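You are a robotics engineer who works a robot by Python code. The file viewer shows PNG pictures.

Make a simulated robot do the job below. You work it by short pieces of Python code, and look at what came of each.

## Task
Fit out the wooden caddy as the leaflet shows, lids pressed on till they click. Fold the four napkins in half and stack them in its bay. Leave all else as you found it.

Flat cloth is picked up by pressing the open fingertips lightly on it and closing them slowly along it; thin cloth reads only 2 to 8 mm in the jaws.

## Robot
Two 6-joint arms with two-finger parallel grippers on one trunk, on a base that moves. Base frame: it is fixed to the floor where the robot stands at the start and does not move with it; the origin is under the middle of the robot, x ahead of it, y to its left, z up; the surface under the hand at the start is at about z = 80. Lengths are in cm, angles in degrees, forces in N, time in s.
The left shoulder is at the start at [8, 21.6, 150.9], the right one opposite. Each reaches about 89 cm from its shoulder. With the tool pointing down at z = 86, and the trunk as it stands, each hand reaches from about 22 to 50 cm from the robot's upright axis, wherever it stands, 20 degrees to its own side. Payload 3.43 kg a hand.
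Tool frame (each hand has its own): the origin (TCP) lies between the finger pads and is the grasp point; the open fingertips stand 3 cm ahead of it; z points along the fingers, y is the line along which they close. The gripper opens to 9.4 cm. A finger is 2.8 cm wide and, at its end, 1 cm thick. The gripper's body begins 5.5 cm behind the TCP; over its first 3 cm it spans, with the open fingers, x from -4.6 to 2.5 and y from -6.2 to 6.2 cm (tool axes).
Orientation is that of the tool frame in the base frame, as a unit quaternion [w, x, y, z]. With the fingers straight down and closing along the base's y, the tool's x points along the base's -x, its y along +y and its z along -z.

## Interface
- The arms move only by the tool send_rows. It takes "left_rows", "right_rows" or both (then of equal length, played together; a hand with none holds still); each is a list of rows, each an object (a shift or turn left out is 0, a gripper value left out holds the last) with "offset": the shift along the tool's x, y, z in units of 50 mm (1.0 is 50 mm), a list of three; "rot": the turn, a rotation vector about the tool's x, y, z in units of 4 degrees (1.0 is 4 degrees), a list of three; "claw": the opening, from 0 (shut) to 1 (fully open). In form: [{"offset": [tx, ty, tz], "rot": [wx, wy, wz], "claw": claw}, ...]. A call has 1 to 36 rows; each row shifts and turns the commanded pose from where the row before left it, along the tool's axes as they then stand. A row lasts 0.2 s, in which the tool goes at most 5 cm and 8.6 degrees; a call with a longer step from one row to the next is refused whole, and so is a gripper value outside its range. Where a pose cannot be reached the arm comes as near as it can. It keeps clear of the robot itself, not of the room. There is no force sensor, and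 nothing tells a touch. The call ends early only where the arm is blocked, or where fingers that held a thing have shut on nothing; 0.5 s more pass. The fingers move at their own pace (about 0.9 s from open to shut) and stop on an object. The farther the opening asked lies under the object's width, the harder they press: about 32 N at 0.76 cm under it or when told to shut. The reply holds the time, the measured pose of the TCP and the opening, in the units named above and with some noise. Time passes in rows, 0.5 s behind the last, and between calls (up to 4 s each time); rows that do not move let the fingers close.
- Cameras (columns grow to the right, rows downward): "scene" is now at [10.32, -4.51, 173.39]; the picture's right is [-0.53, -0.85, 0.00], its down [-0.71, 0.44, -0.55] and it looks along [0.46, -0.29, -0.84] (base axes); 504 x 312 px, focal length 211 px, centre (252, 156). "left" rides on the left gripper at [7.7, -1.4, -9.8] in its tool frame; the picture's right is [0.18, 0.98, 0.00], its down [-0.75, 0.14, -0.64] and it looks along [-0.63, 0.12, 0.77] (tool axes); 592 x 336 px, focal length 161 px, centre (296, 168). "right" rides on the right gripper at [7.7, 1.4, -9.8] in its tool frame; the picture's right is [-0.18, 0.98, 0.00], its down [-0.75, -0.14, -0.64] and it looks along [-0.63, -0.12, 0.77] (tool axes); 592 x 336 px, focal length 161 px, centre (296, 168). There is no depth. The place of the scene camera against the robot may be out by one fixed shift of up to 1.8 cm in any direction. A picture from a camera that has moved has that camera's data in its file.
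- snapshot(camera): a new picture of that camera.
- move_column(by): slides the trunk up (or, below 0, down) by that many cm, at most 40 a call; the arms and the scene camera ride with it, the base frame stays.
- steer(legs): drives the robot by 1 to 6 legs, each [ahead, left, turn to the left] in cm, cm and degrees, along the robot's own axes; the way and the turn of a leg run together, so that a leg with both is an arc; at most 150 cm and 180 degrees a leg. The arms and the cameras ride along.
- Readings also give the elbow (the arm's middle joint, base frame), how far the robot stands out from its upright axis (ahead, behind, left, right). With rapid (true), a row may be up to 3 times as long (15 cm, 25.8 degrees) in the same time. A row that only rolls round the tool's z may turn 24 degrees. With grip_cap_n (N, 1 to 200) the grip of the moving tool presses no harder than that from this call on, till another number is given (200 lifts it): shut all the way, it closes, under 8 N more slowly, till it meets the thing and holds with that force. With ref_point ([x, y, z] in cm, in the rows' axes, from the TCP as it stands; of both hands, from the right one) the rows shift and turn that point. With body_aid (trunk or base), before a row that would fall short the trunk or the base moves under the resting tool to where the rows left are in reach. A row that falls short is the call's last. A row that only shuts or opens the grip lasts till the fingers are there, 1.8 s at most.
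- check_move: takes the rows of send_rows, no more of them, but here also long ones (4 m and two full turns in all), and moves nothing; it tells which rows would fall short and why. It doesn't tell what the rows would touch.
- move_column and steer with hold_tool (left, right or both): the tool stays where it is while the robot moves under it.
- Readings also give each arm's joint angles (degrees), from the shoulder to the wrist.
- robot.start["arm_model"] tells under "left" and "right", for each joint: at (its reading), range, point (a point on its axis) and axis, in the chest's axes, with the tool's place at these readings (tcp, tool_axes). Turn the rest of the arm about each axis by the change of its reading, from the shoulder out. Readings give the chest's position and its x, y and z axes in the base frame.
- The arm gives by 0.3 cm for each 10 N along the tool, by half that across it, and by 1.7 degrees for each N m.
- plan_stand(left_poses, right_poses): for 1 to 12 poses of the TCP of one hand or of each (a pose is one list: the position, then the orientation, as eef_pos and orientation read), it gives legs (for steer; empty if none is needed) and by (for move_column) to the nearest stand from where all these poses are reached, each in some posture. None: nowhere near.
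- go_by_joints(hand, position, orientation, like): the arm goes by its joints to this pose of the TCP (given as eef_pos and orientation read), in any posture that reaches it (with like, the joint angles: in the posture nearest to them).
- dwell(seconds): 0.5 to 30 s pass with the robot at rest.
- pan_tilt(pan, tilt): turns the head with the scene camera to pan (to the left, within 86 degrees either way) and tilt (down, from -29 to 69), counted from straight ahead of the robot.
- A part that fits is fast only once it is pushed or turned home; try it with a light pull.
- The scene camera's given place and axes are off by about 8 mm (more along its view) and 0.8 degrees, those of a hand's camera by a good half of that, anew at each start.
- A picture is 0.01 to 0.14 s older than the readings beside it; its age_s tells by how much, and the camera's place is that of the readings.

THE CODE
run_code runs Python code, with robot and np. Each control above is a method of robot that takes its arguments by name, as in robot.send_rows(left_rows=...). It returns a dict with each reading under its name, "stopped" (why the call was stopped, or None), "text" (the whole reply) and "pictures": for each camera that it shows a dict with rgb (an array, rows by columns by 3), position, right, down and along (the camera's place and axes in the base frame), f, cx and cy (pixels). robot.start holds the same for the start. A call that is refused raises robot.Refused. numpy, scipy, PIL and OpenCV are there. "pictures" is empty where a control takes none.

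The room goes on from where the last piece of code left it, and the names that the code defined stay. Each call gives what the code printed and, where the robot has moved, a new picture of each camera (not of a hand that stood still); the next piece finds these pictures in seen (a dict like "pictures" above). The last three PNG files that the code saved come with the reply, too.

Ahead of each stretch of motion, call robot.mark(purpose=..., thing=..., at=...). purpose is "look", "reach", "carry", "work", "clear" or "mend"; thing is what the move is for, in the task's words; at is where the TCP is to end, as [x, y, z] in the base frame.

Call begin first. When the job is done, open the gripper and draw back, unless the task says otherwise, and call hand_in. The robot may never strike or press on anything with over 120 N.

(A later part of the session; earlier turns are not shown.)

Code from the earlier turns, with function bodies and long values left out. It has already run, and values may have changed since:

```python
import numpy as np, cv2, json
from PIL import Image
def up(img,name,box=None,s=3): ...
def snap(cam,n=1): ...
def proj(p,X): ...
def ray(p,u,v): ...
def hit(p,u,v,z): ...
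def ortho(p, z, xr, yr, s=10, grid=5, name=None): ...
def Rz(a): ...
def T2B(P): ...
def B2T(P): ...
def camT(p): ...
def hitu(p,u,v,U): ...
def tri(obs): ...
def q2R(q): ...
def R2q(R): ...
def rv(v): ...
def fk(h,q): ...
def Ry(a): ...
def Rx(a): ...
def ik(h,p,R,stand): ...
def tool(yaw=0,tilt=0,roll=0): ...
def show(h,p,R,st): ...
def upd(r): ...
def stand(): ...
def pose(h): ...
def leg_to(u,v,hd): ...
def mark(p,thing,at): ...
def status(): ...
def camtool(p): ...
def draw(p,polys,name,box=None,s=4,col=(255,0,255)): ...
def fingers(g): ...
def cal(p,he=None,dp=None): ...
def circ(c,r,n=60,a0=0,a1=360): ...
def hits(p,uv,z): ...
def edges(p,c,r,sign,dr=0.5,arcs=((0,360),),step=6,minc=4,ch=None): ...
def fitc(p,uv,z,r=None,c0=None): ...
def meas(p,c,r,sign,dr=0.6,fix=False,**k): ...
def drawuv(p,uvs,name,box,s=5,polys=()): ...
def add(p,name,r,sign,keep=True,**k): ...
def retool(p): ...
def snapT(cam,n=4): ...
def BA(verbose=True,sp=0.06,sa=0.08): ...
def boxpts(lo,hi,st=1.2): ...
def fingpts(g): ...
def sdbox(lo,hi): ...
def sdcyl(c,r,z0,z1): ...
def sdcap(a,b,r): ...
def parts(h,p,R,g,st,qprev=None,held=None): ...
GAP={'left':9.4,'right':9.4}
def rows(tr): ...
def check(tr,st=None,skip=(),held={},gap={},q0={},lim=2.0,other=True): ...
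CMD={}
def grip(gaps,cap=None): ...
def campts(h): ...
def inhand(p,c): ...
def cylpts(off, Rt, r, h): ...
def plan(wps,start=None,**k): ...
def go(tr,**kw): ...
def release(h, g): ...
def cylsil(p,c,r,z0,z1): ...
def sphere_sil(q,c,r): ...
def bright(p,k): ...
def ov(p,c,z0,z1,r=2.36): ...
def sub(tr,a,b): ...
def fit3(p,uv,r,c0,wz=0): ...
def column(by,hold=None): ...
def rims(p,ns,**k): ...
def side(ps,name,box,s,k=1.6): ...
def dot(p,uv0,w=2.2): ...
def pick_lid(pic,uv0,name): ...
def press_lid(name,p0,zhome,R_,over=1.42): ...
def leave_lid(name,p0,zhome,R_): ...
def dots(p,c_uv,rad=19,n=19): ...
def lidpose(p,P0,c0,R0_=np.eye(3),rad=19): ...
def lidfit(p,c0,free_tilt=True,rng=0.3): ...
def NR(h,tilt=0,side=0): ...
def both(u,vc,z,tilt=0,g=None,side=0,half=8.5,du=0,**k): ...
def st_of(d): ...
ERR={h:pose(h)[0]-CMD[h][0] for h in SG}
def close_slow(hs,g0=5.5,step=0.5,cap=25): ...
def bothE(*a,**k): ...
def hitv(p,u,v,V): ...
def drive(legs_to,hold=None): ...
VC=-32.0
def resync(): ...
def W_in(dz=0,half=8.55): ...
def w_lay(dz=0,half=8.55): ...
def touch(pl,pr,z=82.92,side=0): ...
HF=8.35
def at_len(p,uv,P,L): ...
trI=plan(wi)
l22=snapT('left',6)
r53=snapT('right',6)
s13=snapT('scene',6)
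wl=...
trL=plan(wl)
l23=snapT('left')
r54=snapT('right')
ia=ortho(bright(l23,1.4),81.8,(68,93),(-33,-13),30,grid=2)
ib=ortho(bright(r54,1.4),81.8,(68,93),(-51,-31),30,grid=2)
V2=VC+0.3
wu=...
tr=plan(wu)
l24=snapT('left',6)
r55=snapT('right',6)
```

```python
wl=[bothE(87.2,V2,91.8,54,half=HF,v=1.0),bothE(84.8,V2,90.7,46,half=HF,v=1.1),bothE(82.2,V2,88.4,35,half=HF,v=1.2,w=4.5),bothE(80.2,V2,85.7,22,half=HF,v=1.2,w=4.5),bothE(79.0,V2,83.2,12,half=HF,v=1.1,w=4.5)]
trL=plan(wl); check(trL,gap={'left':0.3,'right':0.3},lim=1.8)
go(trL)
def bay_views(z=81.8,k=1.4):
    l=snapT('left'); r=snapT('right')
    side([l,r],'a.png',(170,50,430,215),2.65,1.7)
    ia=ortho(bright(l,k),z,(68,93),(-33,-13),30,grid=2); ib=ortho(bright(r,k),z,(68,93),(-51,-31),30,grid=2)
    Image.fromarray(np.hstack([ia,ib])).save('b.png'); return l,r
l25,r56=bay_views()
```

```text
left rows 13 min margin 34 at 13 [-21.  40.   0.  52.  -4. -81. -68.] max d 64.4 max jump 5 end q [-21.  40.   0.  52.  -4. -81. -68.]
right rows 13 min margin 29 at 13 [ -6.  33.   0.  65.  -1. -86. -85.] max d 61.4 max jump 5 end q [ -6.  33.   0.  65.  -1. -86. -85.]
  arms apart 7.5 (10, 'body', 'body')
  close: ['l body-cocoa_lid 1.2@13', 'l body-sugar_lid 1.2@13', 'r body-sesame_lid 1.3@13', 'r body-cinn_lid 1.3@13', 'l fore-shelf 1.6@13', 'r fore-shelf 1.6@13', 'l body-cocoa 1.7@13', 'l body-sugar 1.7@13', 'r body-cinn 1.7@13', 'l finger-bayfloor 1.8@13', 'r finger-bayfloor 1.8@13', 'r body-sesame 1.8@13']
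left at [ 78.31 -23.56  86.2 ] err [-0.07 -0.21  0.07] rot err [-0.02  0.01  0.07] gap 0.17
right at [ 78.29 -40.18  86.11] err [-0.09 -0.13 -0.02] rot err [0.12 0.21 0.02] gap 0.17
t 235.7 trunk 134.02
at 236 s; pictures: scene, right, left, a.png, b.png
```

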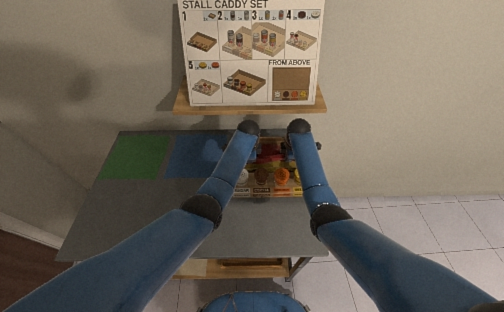

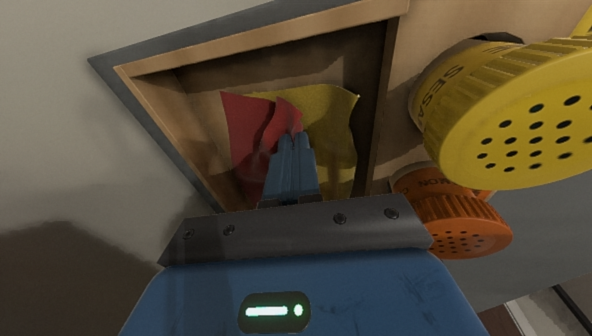

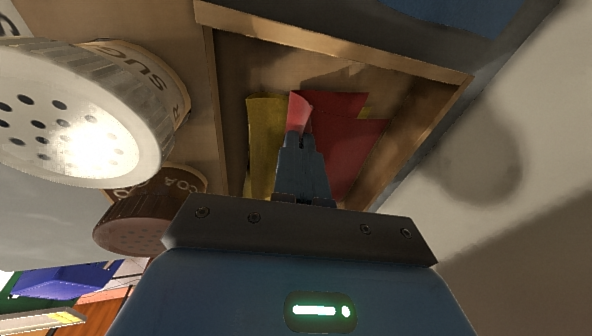

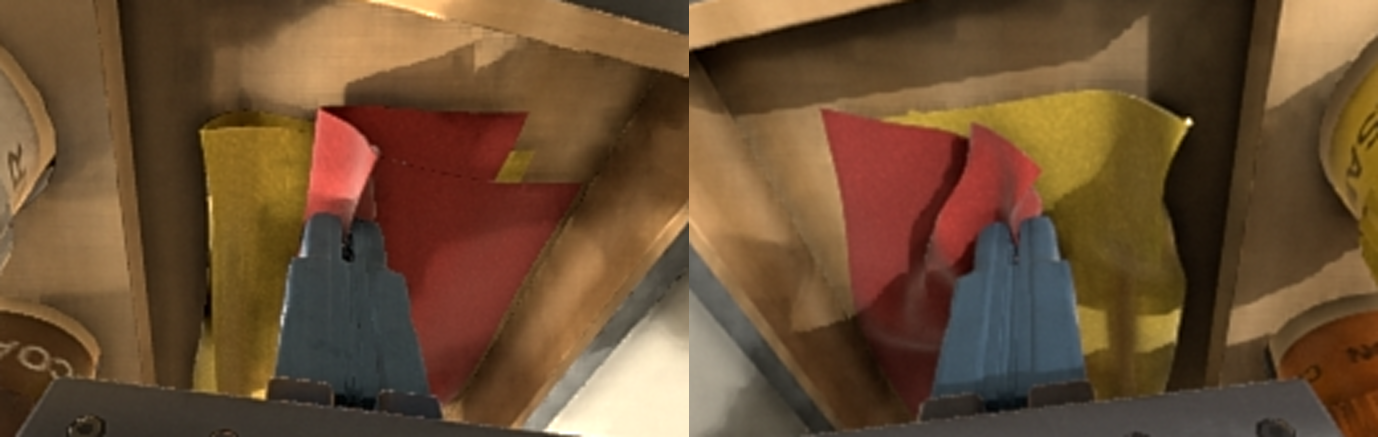

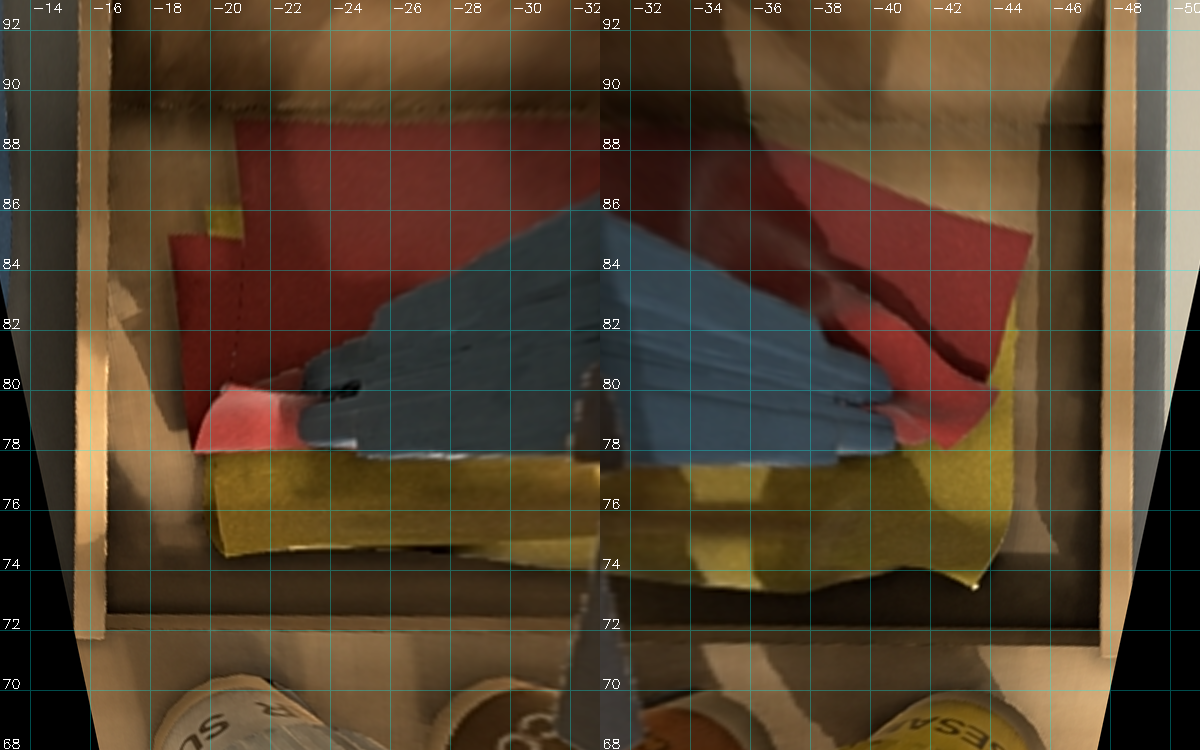

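```python
import inspect
status()
bay_views(82.5)
```

```text
t 235.7 stopped None stand [ 11.89 -23.6   -0.5  134.02] out [70.0, 40.0, 34.0, 37.0]
  left [ 78.31 -23.56  86.2 ] z [ 0.21 -0.   -0.98] y [0.98 0.   0.21] gap 0.17 [-21.2, 40.2, 0.0, 52.0, -4.5, -81.1, -68.0]
  right [ 78.29 -40.18  86.11] z [ 0.2   0.   -0.98] y [-0.98  0.   -0.2 ] gap 0.17 [-5.8, 32.7, 0.0, 65.2, -0.9, -86.1, -84.8]
at 236 s; pictures: a.png, b.png
```

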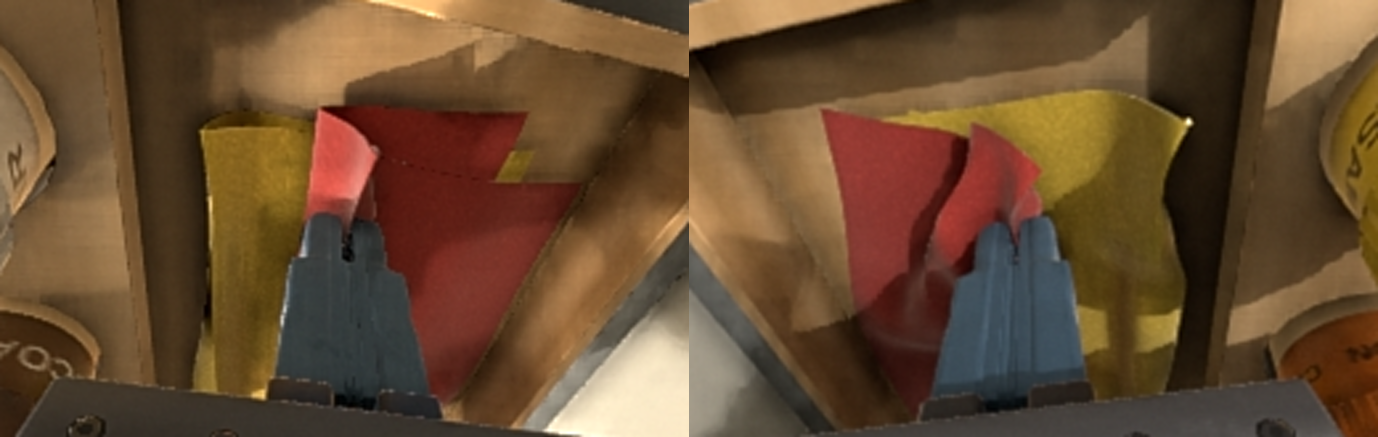

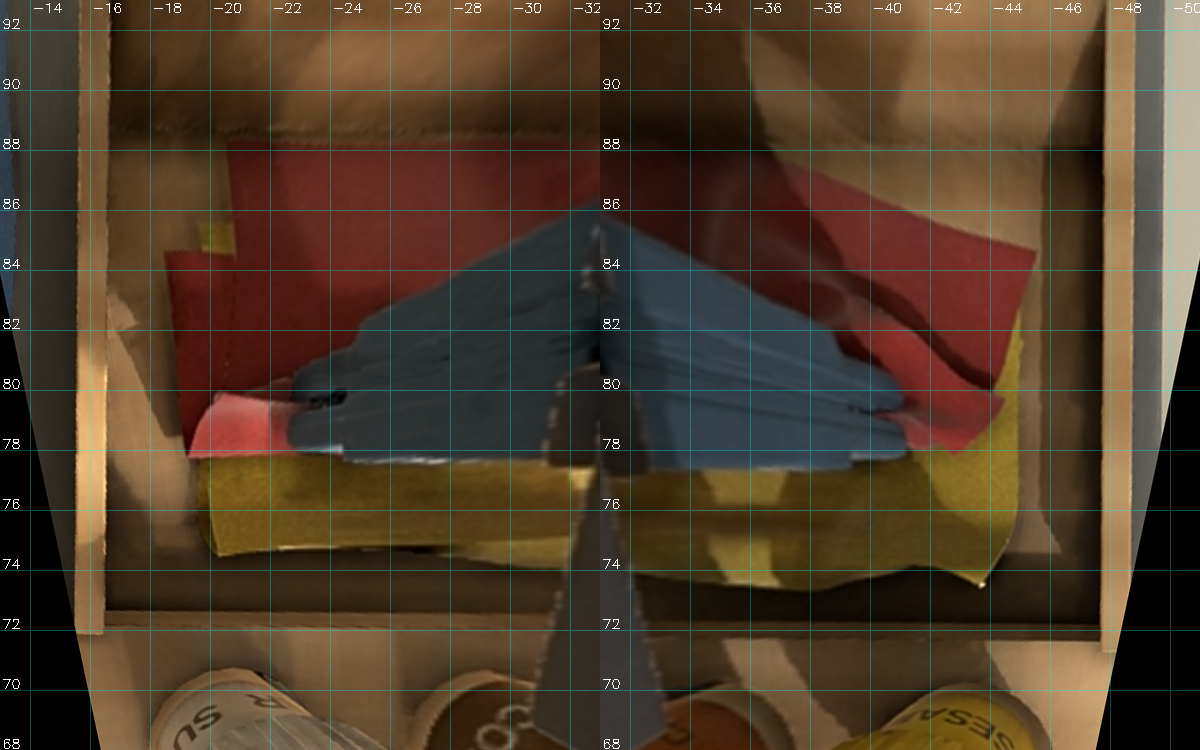

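```python
print(CMD['left'][0],CMD['right'][0],GAP,ERR,V2,HF)
GAP['left']=0.6
def mix(l,r,**k):
    d=dict(k); d['left']=l['left']; d['right']=r['right']; return d
wps=[mix(bothE(78.6,V2,82.9,10,2.2,half=HF),bothE(78.4,V2,83.1,10,half=HF),v=0.5,n=3),
     mix(bothE(77.0,V2,82.7,6,2.2,half=HF),bothE(77.0,V2,82.9,6,half=HF),v=0.6)]
tr=plan(wps); check(tr)
print([ (np.round(x[0],2),round(x[2],2)) for x in tr['left']])
print([ (np.round(x[0],2),x[2]) for x in tr['right']])
```

```text
[ 78.38 -23.35  86.13] [ 78.38 -40.05  86.13] {'left': np.float64(0.0), 'right': np.float64(0.0)} {'left': array([0., 0., 0.]), 'right': array([0., 0., 0.])} -31.7 8.35
left rows 7 min margin 30 at 7 [-21.  41.   0.  50.  -2. -85. -69.] max d 64.8 max jump 1 end q [-21.  41.   0.  50.  -2. -85. -69.]
right rows 7 min margin 24 at 7 [ -6.  34.   0.  64.  -1. -91. -85.] max d 61.7 max jump 1 end q [ -6.  34.   0.  64.  -1. -91. -85.]
  arms apart 7.5 (0, 'body', 'body')
  close: ['r fore-shelf 1.1@7', 'l body-cocoa_lid 1.2@3', 'l body-sugar_lid 1.2@3', 'l fore-shelf 1.2@7', 'r body-sesame_lid 1.3@0', 'r body-cinn_lid 1.3@0', 'l finger-bayfloor 1.3@7', 'r wrist-shelf 1.5@7', 'r finger-bayfloor 1.6@7', 'l wrist-shelf 1.6@7', 'l body-cocoa 1.6@3', 'l body-sugar 1.6@3', 'r body-cinn 1.7@0', 'r body-sesame 1.8@0', 'l finger-block 2.0@7']
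[(array([ 78.38, -23.35,  86.13]), np.float64(0.6)), (array([ 78.34, -23.35,  86.1 ]), np.float64(0.77)), (array([ 78.26, -23.35,  86.02]), np.float64(1.23)), (array([ 78.16, -23.35,  85.93]), np.float64(1.76)), (array([ 77.91, -23.35,  85.85]), np.float64(2.13)), (array([ 77.39, -23.35,  85.77]), np.float64(2.2)), (array([ 76.88, -23.35,  85.71]), np.float64(2.2)), (array([ 76.69, -23.35,  85.68]), np.float64(2.2))]
[(array([ 78.38, -40.05,  86.13]), np.float64(0.0)), (array([ 78.32, -40.05,  86.13]), np.float64(0.0)), (array([ 78.18, -40.05,  86.1 ]), np.float64(0.0)), (array([ 78.02, -40.05,  86.08]), np.float64(0.0)), (array([ 77.75, -40.05,  86.04]), np.float64(0.0)), (array([ 77.29, -40.05,  85.97]), np.float64(0.0)), (array([ 76.85, -40.05,  85.91]), np.float64(0.0)), (array([ 76.69, -40.05,  85.88]), np.float64(0.0))]
at 236 s; pictures: none, as the robot has not moved
```

```python
mark('work','red napkin',[76.7,-31.7,85.7])
GAP['left']=2.2
wps=[mix(bothE(78.9,V2,83.0,11.5,2.2,half=HF),bothE(78.9,V2,83.2,11.5,half=HF),v=0.5,n=3),
     mix(bothE(77.0,V2,82.7,6,2.2,half=HF),bothE(77.2,V2,82.9,6,half=HF),v=0.6)]
tr=plan(wps); go(tr); status(); l,r=bay_views(82.0)
```

```text
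left at [ 76.7  -23.6   85.78] err [ 0.01 -0.25  0.1 ] rot err [ 0.13  0.2  -0.01] gap 0.17
right at [ 76.84 -40.18  85.9 ] err [-0.05 -0.13  0.02] rot err [ 0.18 -0.12 -0.01] gap 0.17
t 237.8 trunk 134.02
t 237.8 stopped None stand [ 11.92 -23.6   -0.5  134.02] out [69.0, 40.0, 34.0, 37.0]
  left [ 76.7  -23.6   85.78] z [ 0.1   0.   -0.99] y [ 0.99 -0.    0.1 ] gap 0.17 [-21.0, 41.6, 0.0, 49.4, -2.2, -85.6, -68.4]
  right [ 76.84 -40.18  85.9 ] z [ 0.11  0.   -0.99] y [-0.99  0.   -0.11] gap 0.17 [-5.7, 33.7, 0.0, 63.6, -0.4, -91.2, -84.9]
at 238 s; pictures: scene, right, left, a.png, b.png
```

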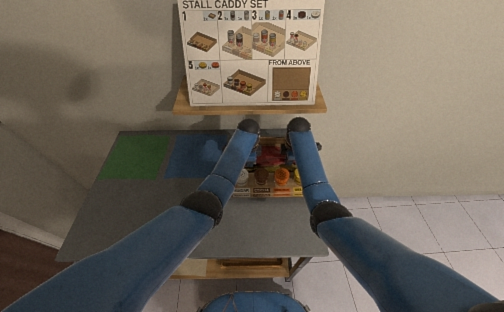

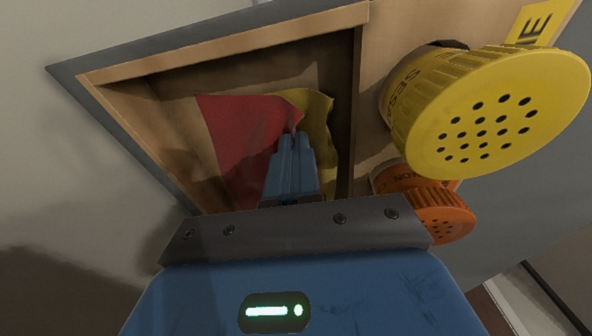

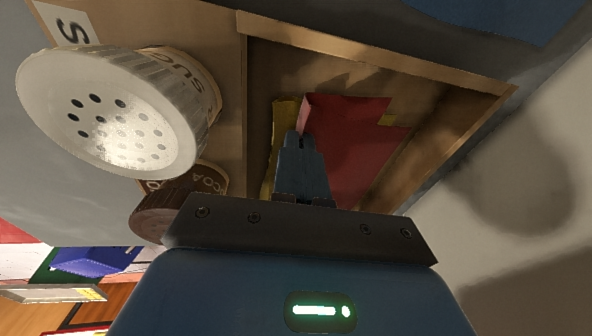

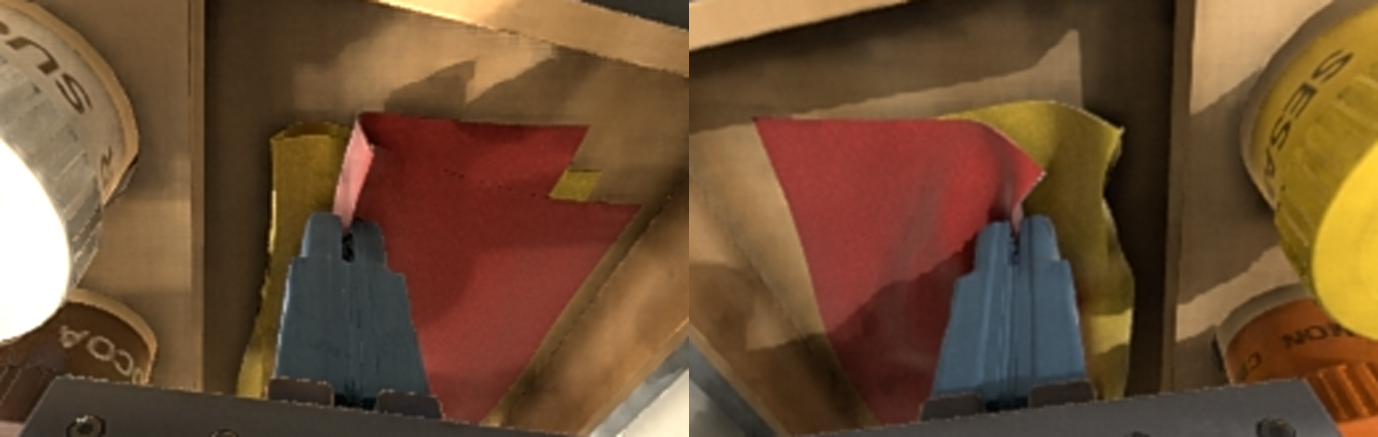

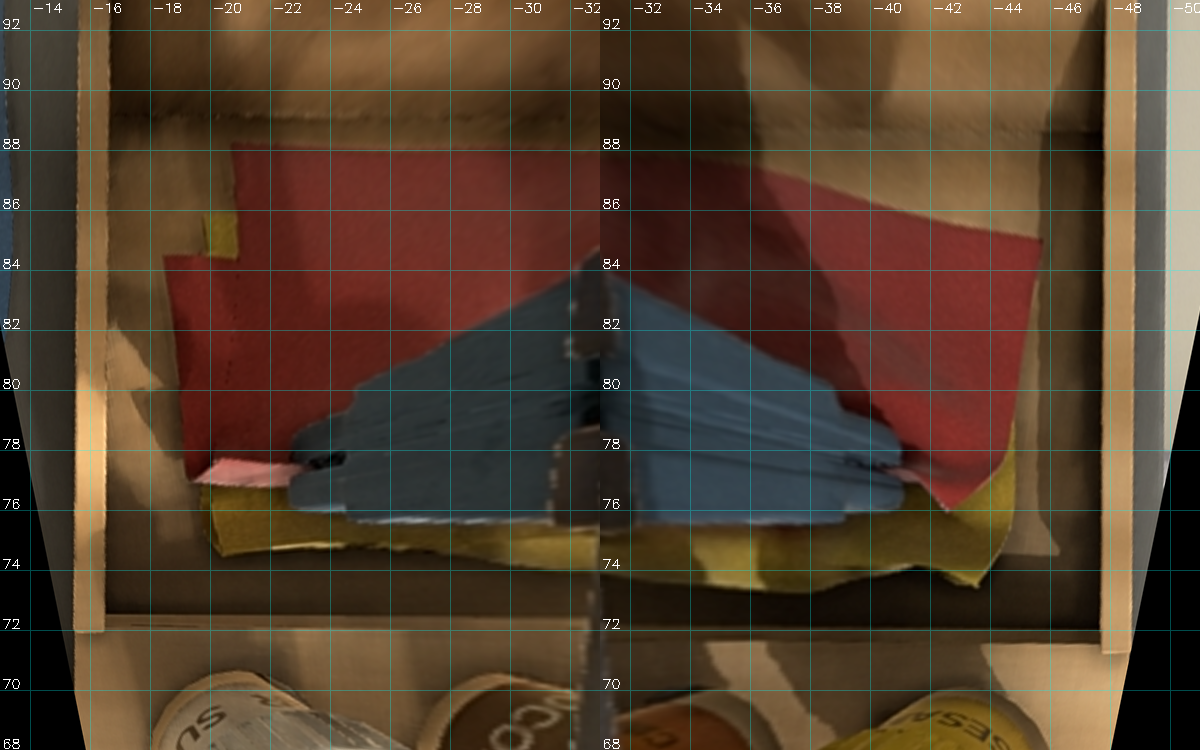

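```python
GAP['left']=0.6
a=bothE(77.8,V2,83.1,8,2.6,half=HF)
tr=plan([{'left':a['left'],'v':0.4,'n':4}]); go(tr); status(); l,r=bay_views(82.0)
```

```text
left at [ 77.31 -23.59  86.11] err [-0.07 -0.24  0.04] rot err [ 0.12  0.06 -0.03] gap 2.48
t 239.2 trunk 134.02
t 239.2 stopped None stand [ 11.91 -23.59  -0.5  134.02] out [70.0, 40.0, 34.0, 37.0]
  left [ 77.31 -23.59  86.11] z [ 0.14  0.   -0.99] y [ 0.99 -0.    0.14] gap 2.48 [-21.1, 41.3, 0.0, 50.4, -3.0, -84.4, -68.3]
  right [ 76.83 -40.17  85.88] z [ 0.11  0.   -0.99] y [-0.99  0.   -0.11] gap 0.17 [-5.7, 33.7, 0.0, 63.5, -0.4, -91.1, -84.9]
at 239 s; pictures: scene, left, a.png, b.png
```

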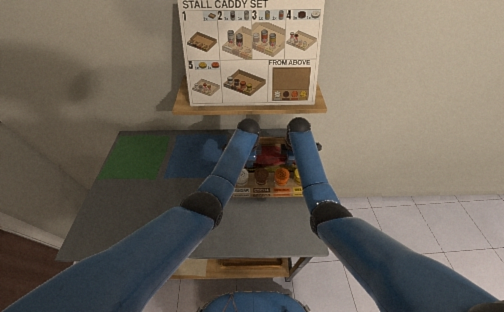

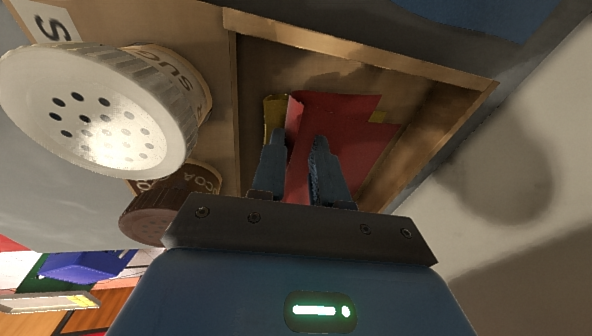

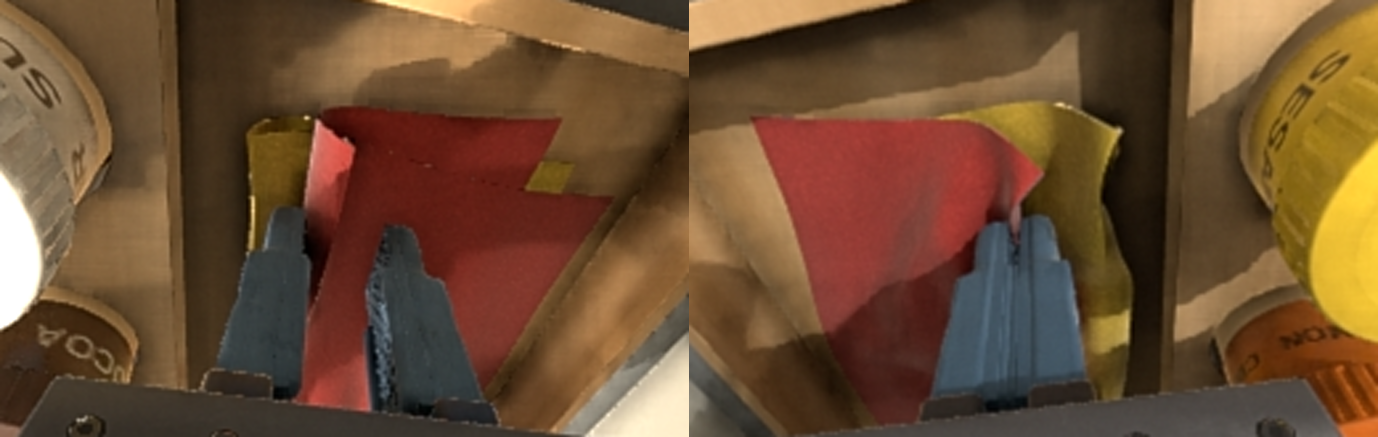

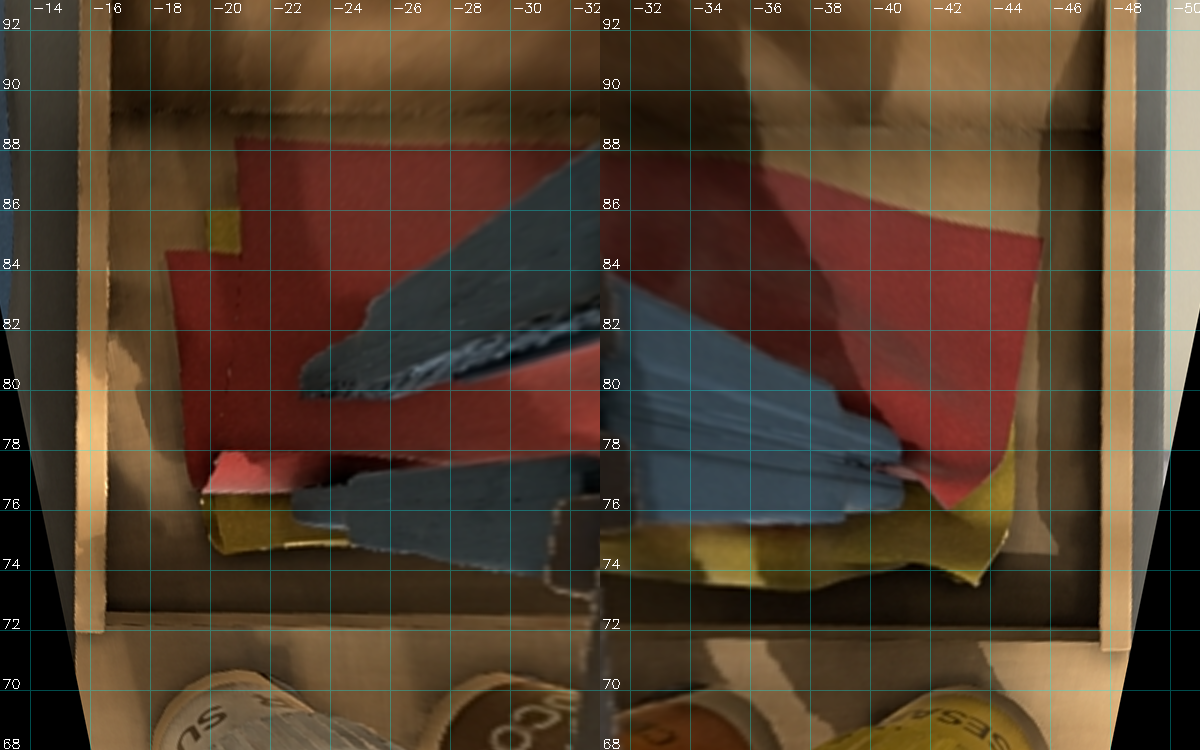

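```python
mark('mend','red napkin',[77.9,-23.4,84.9])
def L1(u,z,tilt,g,v=None,**k):
    a=bothE(u,V2 if v is None else v-HF,z,tilt,g,half=HF); d={'left':a['left']}; d.update(k); return d
tr=plan([L1(78.4,83.0,7.5,3.8,n=3),L1(78.4,81.9,6.5,3.8,n=4)]); check(tr)
go(tr); status(); l,r=bay_views(82.0)
```

```text
Traceback (most recent call last):
  File "code99", line 4, in <module>
    tr=plan([L1(78.4,83.0,7.5,3.8,n=3),L1(78.4,81.9,6.5,3.8,n=4)]); check(tr)
                                                                    ~~~~~^^^^
  File "code14", line 89, in check
    P,qn,m,d=parts(h,p,R,gap.get(h,g),st,q,held.get(h)); PP[h].append(P)
             ~~~~~^^^^^^^^^^^^^^^^^^^^^^^^^^^^^^^^^^^^^
  File "code14", line 43, in parts
    s=ik(h,p,R,st)
  File "code7", line 17, in ik
    c=(dist**2-L1**2-L2**2)/(2*L1*L2)
               ~~^^~
TypeError: unsupported operand type(s) for ** or pow(): 'function' and 'int'
at 239 s; pictures: none, as the robot has not moved
```

```python
LH=L1
import linecache
src=linecache.getlines('code7')
print(''.join([s for s in src if 'L1' in s]))
```

```text
L1=np.hypot(3.7,36.23); L2=np.hypot(3.7,31.75); A1=np.arctan2(3.7,36.23); A2=np.arctan2(3.7,31.75)
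    c=(dist**2-L1**2-L2**2)/(2*L1*L2)
    phi=np.arctan2(r,-d[2]); a1=phi-np.arctan2(L2*np.sin(b),L1+L2*np.cos(b)); q2=a1-A1
    E=Sh+Rz(yaw)@np.array([L1*np.sin(a1),0,-L1*np.cos(a1)])
at 239 s; pictures: none, as the robot has not moved
```

```python
L1=np.hypot(3.7,36.23)
tr=plan([LH(78.4,83.0,7.5,3.8,n=3),LH(78.4,81.9,6.5,3.8,n=4)]); check(tr)
```

```text
left rows 9 min margin 31 at 0 [-21.  41.   0.  50.  -3. -84. -69.] max d 66.2 max jump 1 end q [-20.  45.   0.  42.  -2. -80. -69.]
  arms apart 7.6 (4, 'body', 'body')
  close: ['l finger-bayfloor 0.4@9', 'l fore-shelf 0.4@5', 'l body-cocoa_lid 0.7@9', 'l body-sugar_lid 0.7@9', 'l wrist-shelf 0.8@5', 'l body-cocoa 1.2@9', 'l body-sugar 1.2@9', 'l finger-table 1.4@9']
at 239 s; pictures: none, as the robot has not moved
```

```python
tr=plan([LH(78.15,82.7,7.5,3.4,n=3),LH(78.15,81.9,6.5,3.4,n=3)]); check(tr)
go(tr); status(); l,r=bay_views(82.0)
```

```text
left rows 8 min margin 31 at 0 [-21.  41.   0.  50.  -3. -84. -69.] max d 66.0 max jump 1 end q [-20.  44.   0.  43.  -2. -81. -69.]
  arms apart 7.6 (0, 'body', 'body')
  close: ['l finger-bayfloor 0.4@8', 'l body-cocoa_lid 0.6@8', 'l body-sugar_lid 0.6@8', 'l fore-shelf 0.7@5', 'l body-cocoa 1.1@8', 'l body-sugar 1.1@8', 'l wrist-shelf 1.1@5', 'l finger-table 1.4@8']
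left at [ 77.72 -23.57  84.99] err [-0.09 -0.22  0.11] rot err [ 0.11 -0.29  0.06] gap 3.5
t 241.3 trunk 134.02
t 241.3 stopped None stand [ 11.9  -23.59  -0.5  134.02] out [70.0, 40.0, 34.0, 37.0]
  left [ 77.72 -23.57  84.99] z [ 0.12  0.   -0.99] y [0.99 0.   0.12] gap 3.5 [-20.8, 43.6, 0.0, 44.0, -2.6, -81.4, -68.5]
  right [ 76.83 -40.17  85.88] z [ 0.11  0.   -0.99] y [-0.99  0.   -0.11] gap 0.17 [-5.7, 33.7, 0.0, 63.5, -0.4, -91.1, -84.9]
at 241 s; pictures: scene, left, a.png, b.png
```

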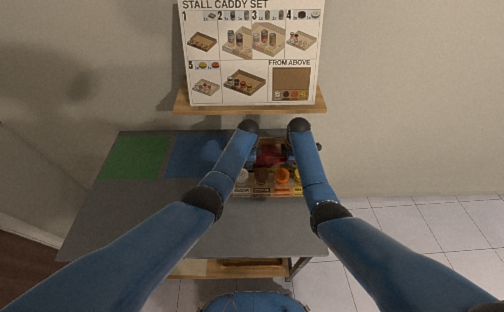

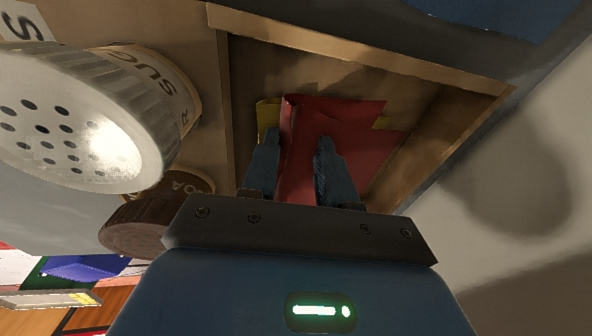

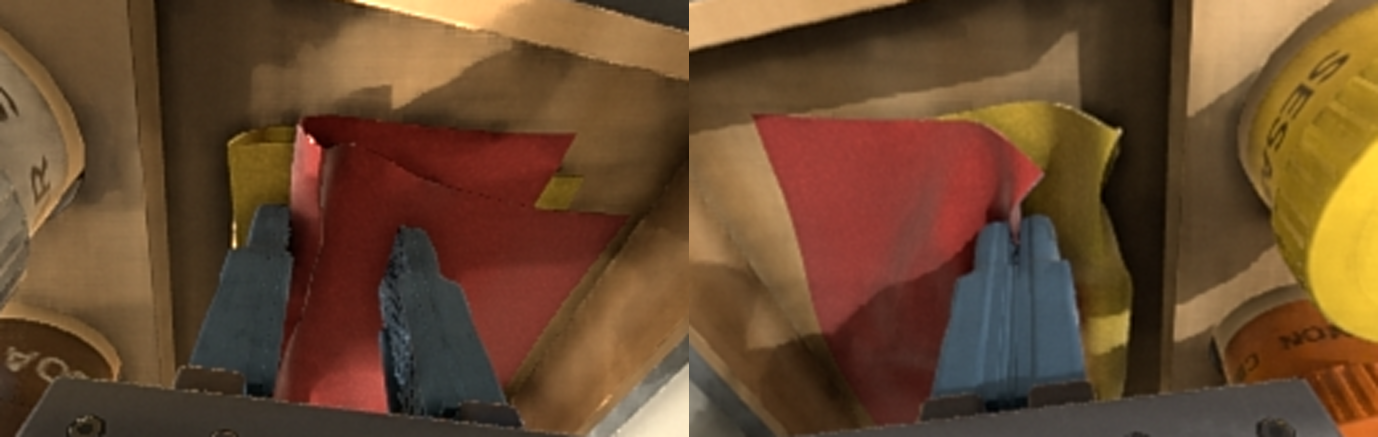

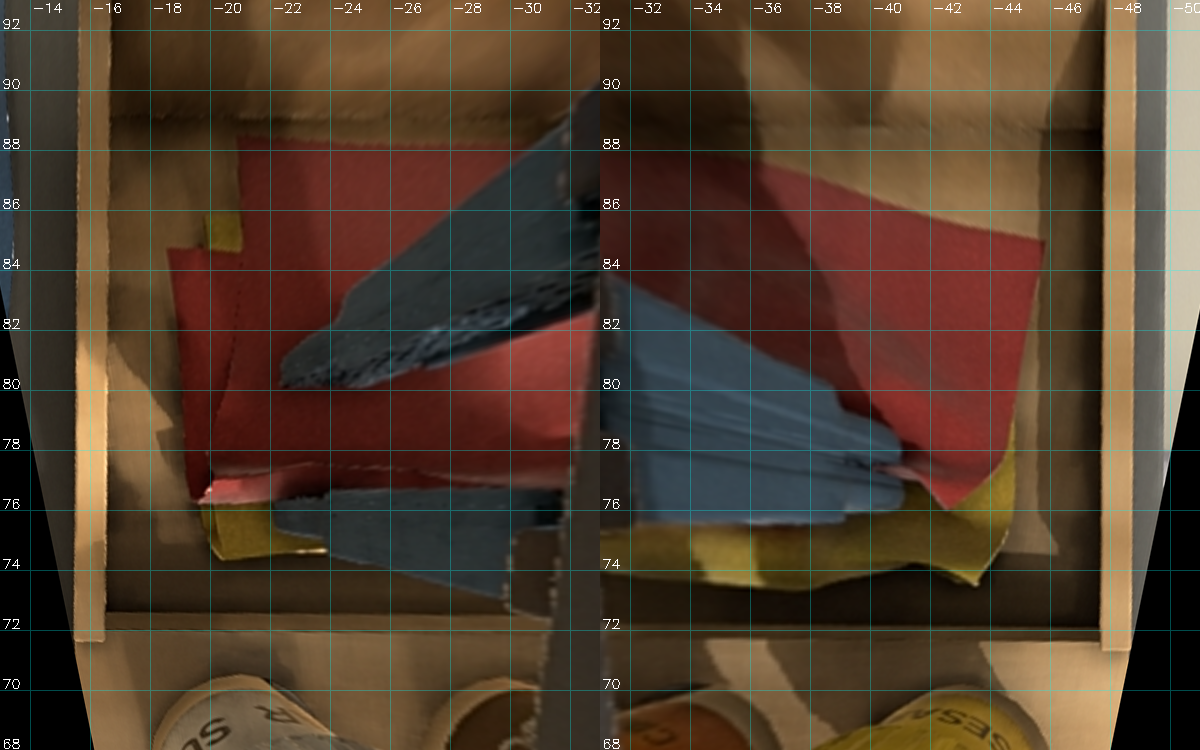

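```python
tr=plan([LH(77.6,81.85,5.5,2.3,n=4)]); check(tr)
go(tr); status(); l,r=bay_views(82.0)
```

```text
left rows 6 min margin 33 at 6 [-21.  44.   0.  44.  -2. -82. -69.] max d 66.0 max jump 0 end q [-21.  44.   0.  44.  -2. -82. -69.]
  arms apart 7.7 (0, 'body', 'body')
  close: ['l finger-bayfloor 0.4@0', 'l body-cocoa_lid 0.6@0', 'l body-sugar_lid 0.6@0', 'l fore-shelf 0.8@0', 'l body-cocoa 1.1@2', 'l body-sugar 1.1@2', 'l wrist-shelf 1.2@0', 'l finger-table 1.4@0']
left at [ 77.24 -23.57  84.85] err [-0.08 -0.22  0.01] rot err [ 0.15  0.11 -0.01] gap 2.38
t 242.7 trunk 134.02
t 242.7 stopped None stand [ 11.93 -23.59  -0.5  134.02] out [70.0, 40.0, 34.0, 37.0]
  left [ 77.24 -23.57  84.85] z [ 0.09  0.   -1.  ] y [ 1.   -0.    0.09] gap 2.38 [-20.8, 43.6, 0.0, 43.9, -2.1, -82.6, -68.5]
  right [ 76.85 -40.18  85.86] z [ 0.11  0.   -0.99] y [-0.99  0.   -0.11] gap 0.17 [-5.7, 33.7, 0.0, 63.5, -0.4, -91.1, -84.9]
at 243 s; pictures: scene, left, a.png, b.png
```

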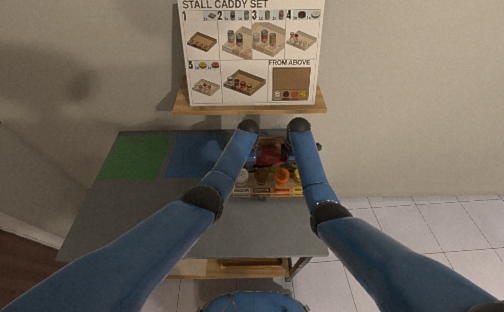

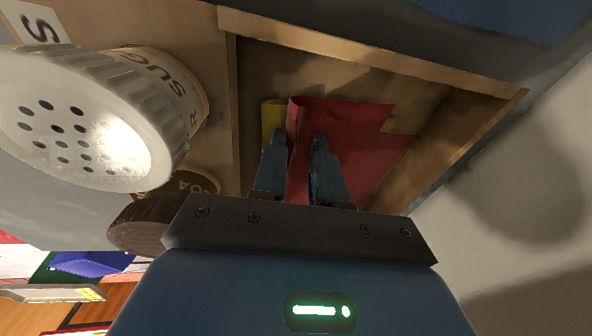

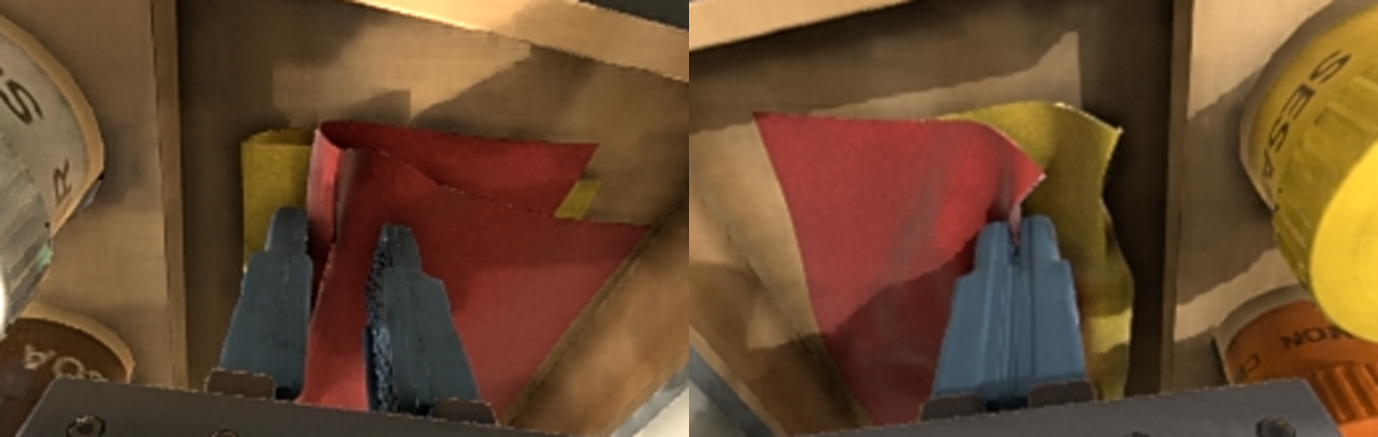

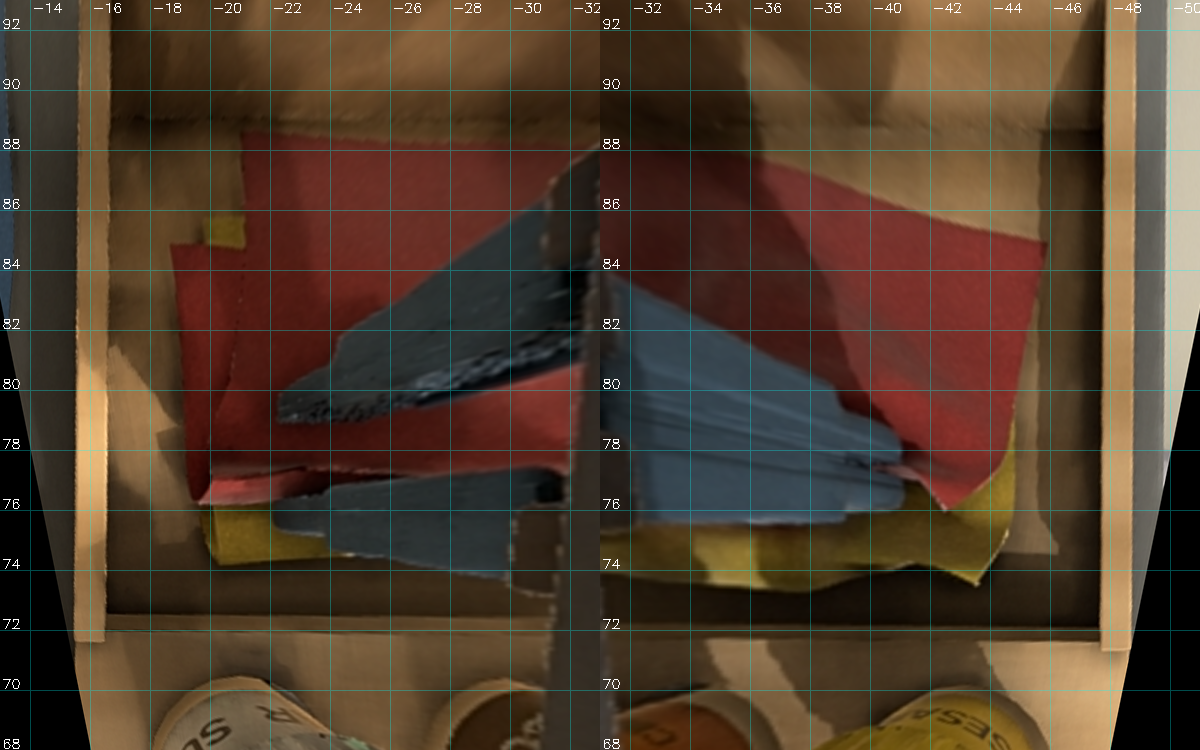

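```python
wps=[LH(77.0,84.0,6,2.8,v=None,n=2),LH(77.3,86.3,10,2.6,n=2),LH(80.5,86.2,15,1.2,n=2),LH(83.2,84.3,19,0.0,v=-24.0,n=2),LH(83.4,82.6,19,0.0,v=-24.0,n=3)]
tr=plan(wps); check(tr)
for x in tr['left']: print(np.round(x[0]+3*x[1][:,2],2),round(x[2],2))
```

```text
left rows 13 min margin 26 at 4 [-21.  39.   0.  58.  -3. -89. -69.] max d 66.6 max jump 5 end q [-21.  46.   0.  39.  -7. -67. -67.]
  arms apart 7.0 (12, 'body', 'body')
  close: ['l fore-shelf 0.2@9', 'l finger-bayfloor 0.4@0', 'l wrist-shelf 0.6@9', 'l body-cocoa_lid 0.7@0', 'l body-sugar_lid 0.7@0', 'l body-cocoa 1.1@0', 'l body-sugar 1.1@0', 'l finger-table 1.4@0']
[ 77.6  -23.35  81.85] 2.3
[ 77.51 -23.35  82.18] 2.38
[ 77.26 -23.35  83.07] 2.58
[ 77.09 -23.35  84.14] 2.73
[ 77.16 -23.35  85.24] 2.69
[ 77.65 -23.35  86.07] 2.45
[ 78.93 -23.35  86.25] 1.89
[ 80.42 -23.42  86.01] 1.23
[ 81.79 -23.66  85.29] 0.63
[ 82.87 -23.92  84.44] 0.15
[ 83.26 -24.    83.79] 0.0
[ 83.32 -24.    83.25] 0.0
[ 83.38 -24.    82.77] 0.0
[ 83.4 -24.   82.6] 0.0
at 243 s; pictures: none, as the robot has not moved
```

```python
wps=[LH(77.0,84.0,6,2.8,n=2),LH(77.3,86.3,11,2.6,n=2),LH(80.3,86.2,18,1.2,n=2),LH(83.0,84.3,23,0.0,v=-24.0,n=2),LH(83.2,82.2,22,0.0,v=-24.0,n=4)]
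tr=plan(wps); check(tr)
mark('mend','red napkin',list(tr['left'][-1][0]))
go(tr); status(); l,r=bay_views(81.9)
```

```text
left rows 14 min margin 26 at 4 [-21.  39.   0.  58.  -3. -89. -69.] max d 65.8 max jump 5 end q [-21.  42.   0.  44.  -9. -66. -66.]
  arms apart 7.0 (10, 'body', 'body')
  close: ['l finger-bayfloor 0.4@0', 'l body-cocoa_lid 0.7@0', 'l body-sugar_lid 0.7@0', 'l fore-shelf 0.7@2', 'l body-cocoa 1.1@0', 'l body-sugar 1.1@0', 'l wrist-shelf 1.1@2', 'l finger-table 1.4@0']
left at [ 81.99 -24.23  84.99] err [-0.09 -0.23  0.01] rot err [-0.11  0.13 -0.01] gap 0.0
t 245.8 trunk 134.02
t 245.8 stopped None stand [ 11.92 -23.6   -0.5  134.02] out [72.0, 40.0, 34.0, 37.0]
  left [ 81.99 -24.23  84.99] z [ 0.37 -0.   -0.93] y [0.93 0.   0.37] gap 0.0 [-21.7, 42.2, 0.0, 44.3, -8.8, -66.3, -65.7]
  right [ 76.84 -40.18  85.86] z [ 0.11  0.   -0.99] y [-0.99  0.   -0.11] gap 0.17 [-5.7, 33.7, 0.0, 63.5, -0.4, -91.1, -84.9]
at 246 s; pictures: scene, left, a.png, b.png
```

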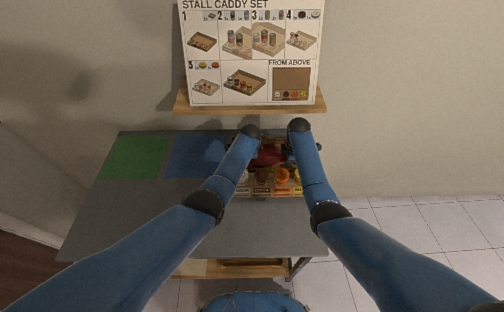

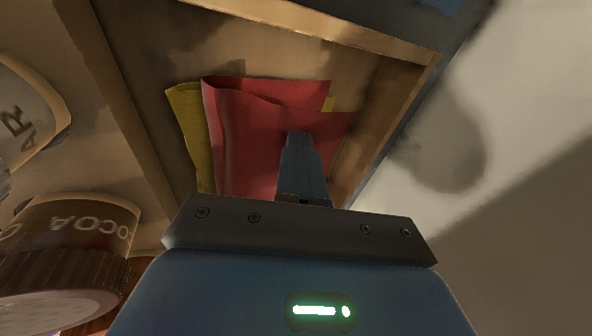

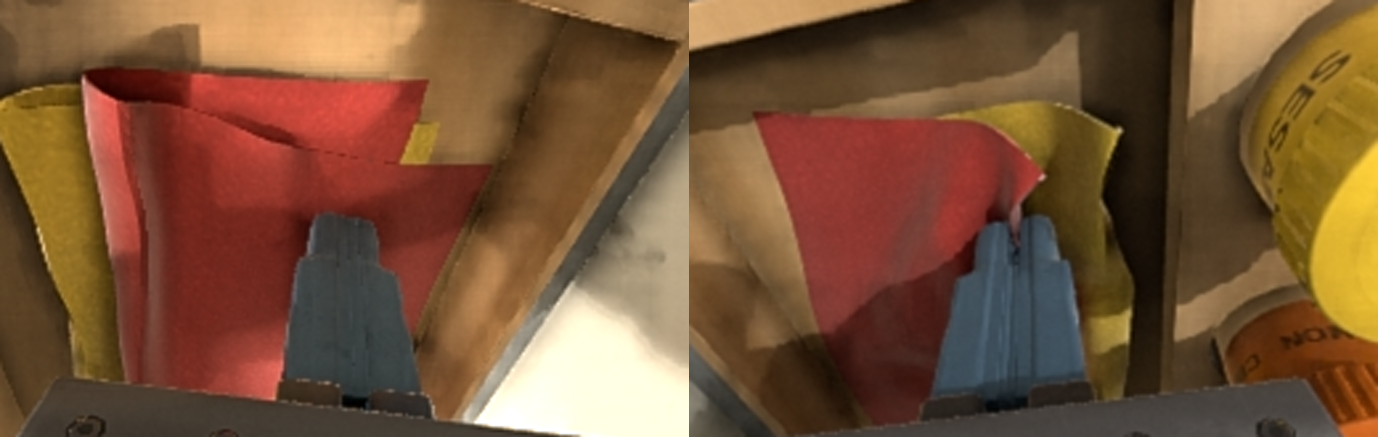

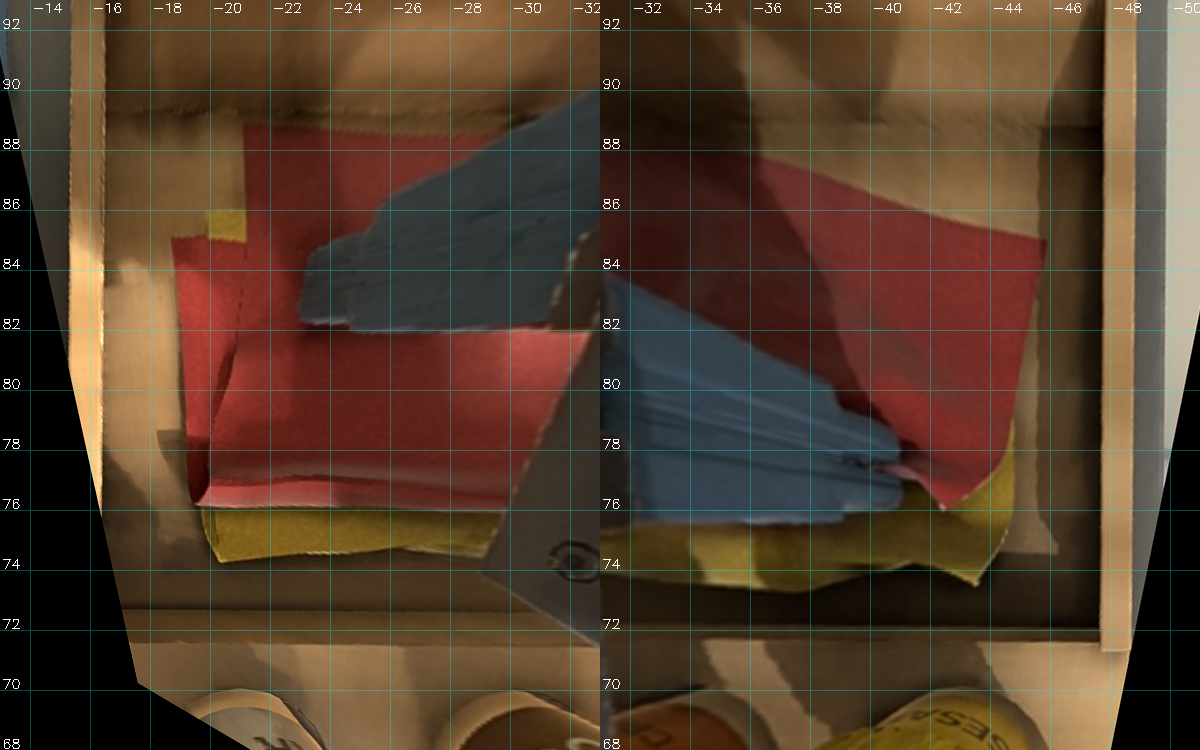

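```python
e0=pose('left')[0]-CMD['left'][0]
tr=plan([LH(83.15,81.85,22,0.0,v=-24.0,n=1)]); go(tr); print('give',pose('left')[0]-CMD['left'][0]-e0)
```

```text
left at [ 81.95 -24.24  84.65] err [-0.08 -0.24  0.02] rot err [-0.11  0.13 -0.01] gap 0.0
t 246.9 trunk 134.02
give [ 0.01 -0.01  0.01]
at 247 s; pictures: scene, left
```

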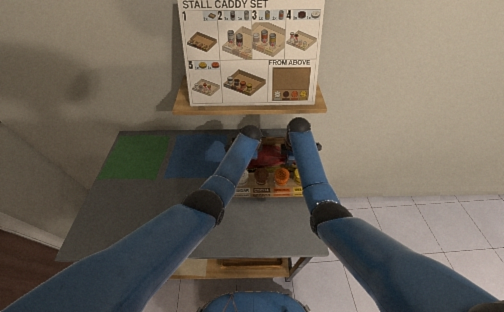

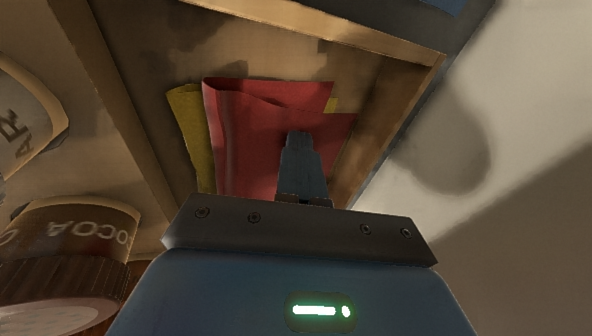

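```python
tr=plan([LH(83.1,81.5,22,0.0,v=-24.0,n=1)]); go(tr); print('give',pose('left')[0]-CMD['left'][0]-e0); l,r=bay_views(81.5)
```

```text
left at [ 81.96 -24.25  84.43] err [-0.02 -0.25  0.15] rot err [-0.09 -0.02 -0.  ] gap 0.0
t 247.8 trunk 134.02
give [ 0.07 -0.02  0.14]
at 248 s; pictures: scene, a.png, b.png
```

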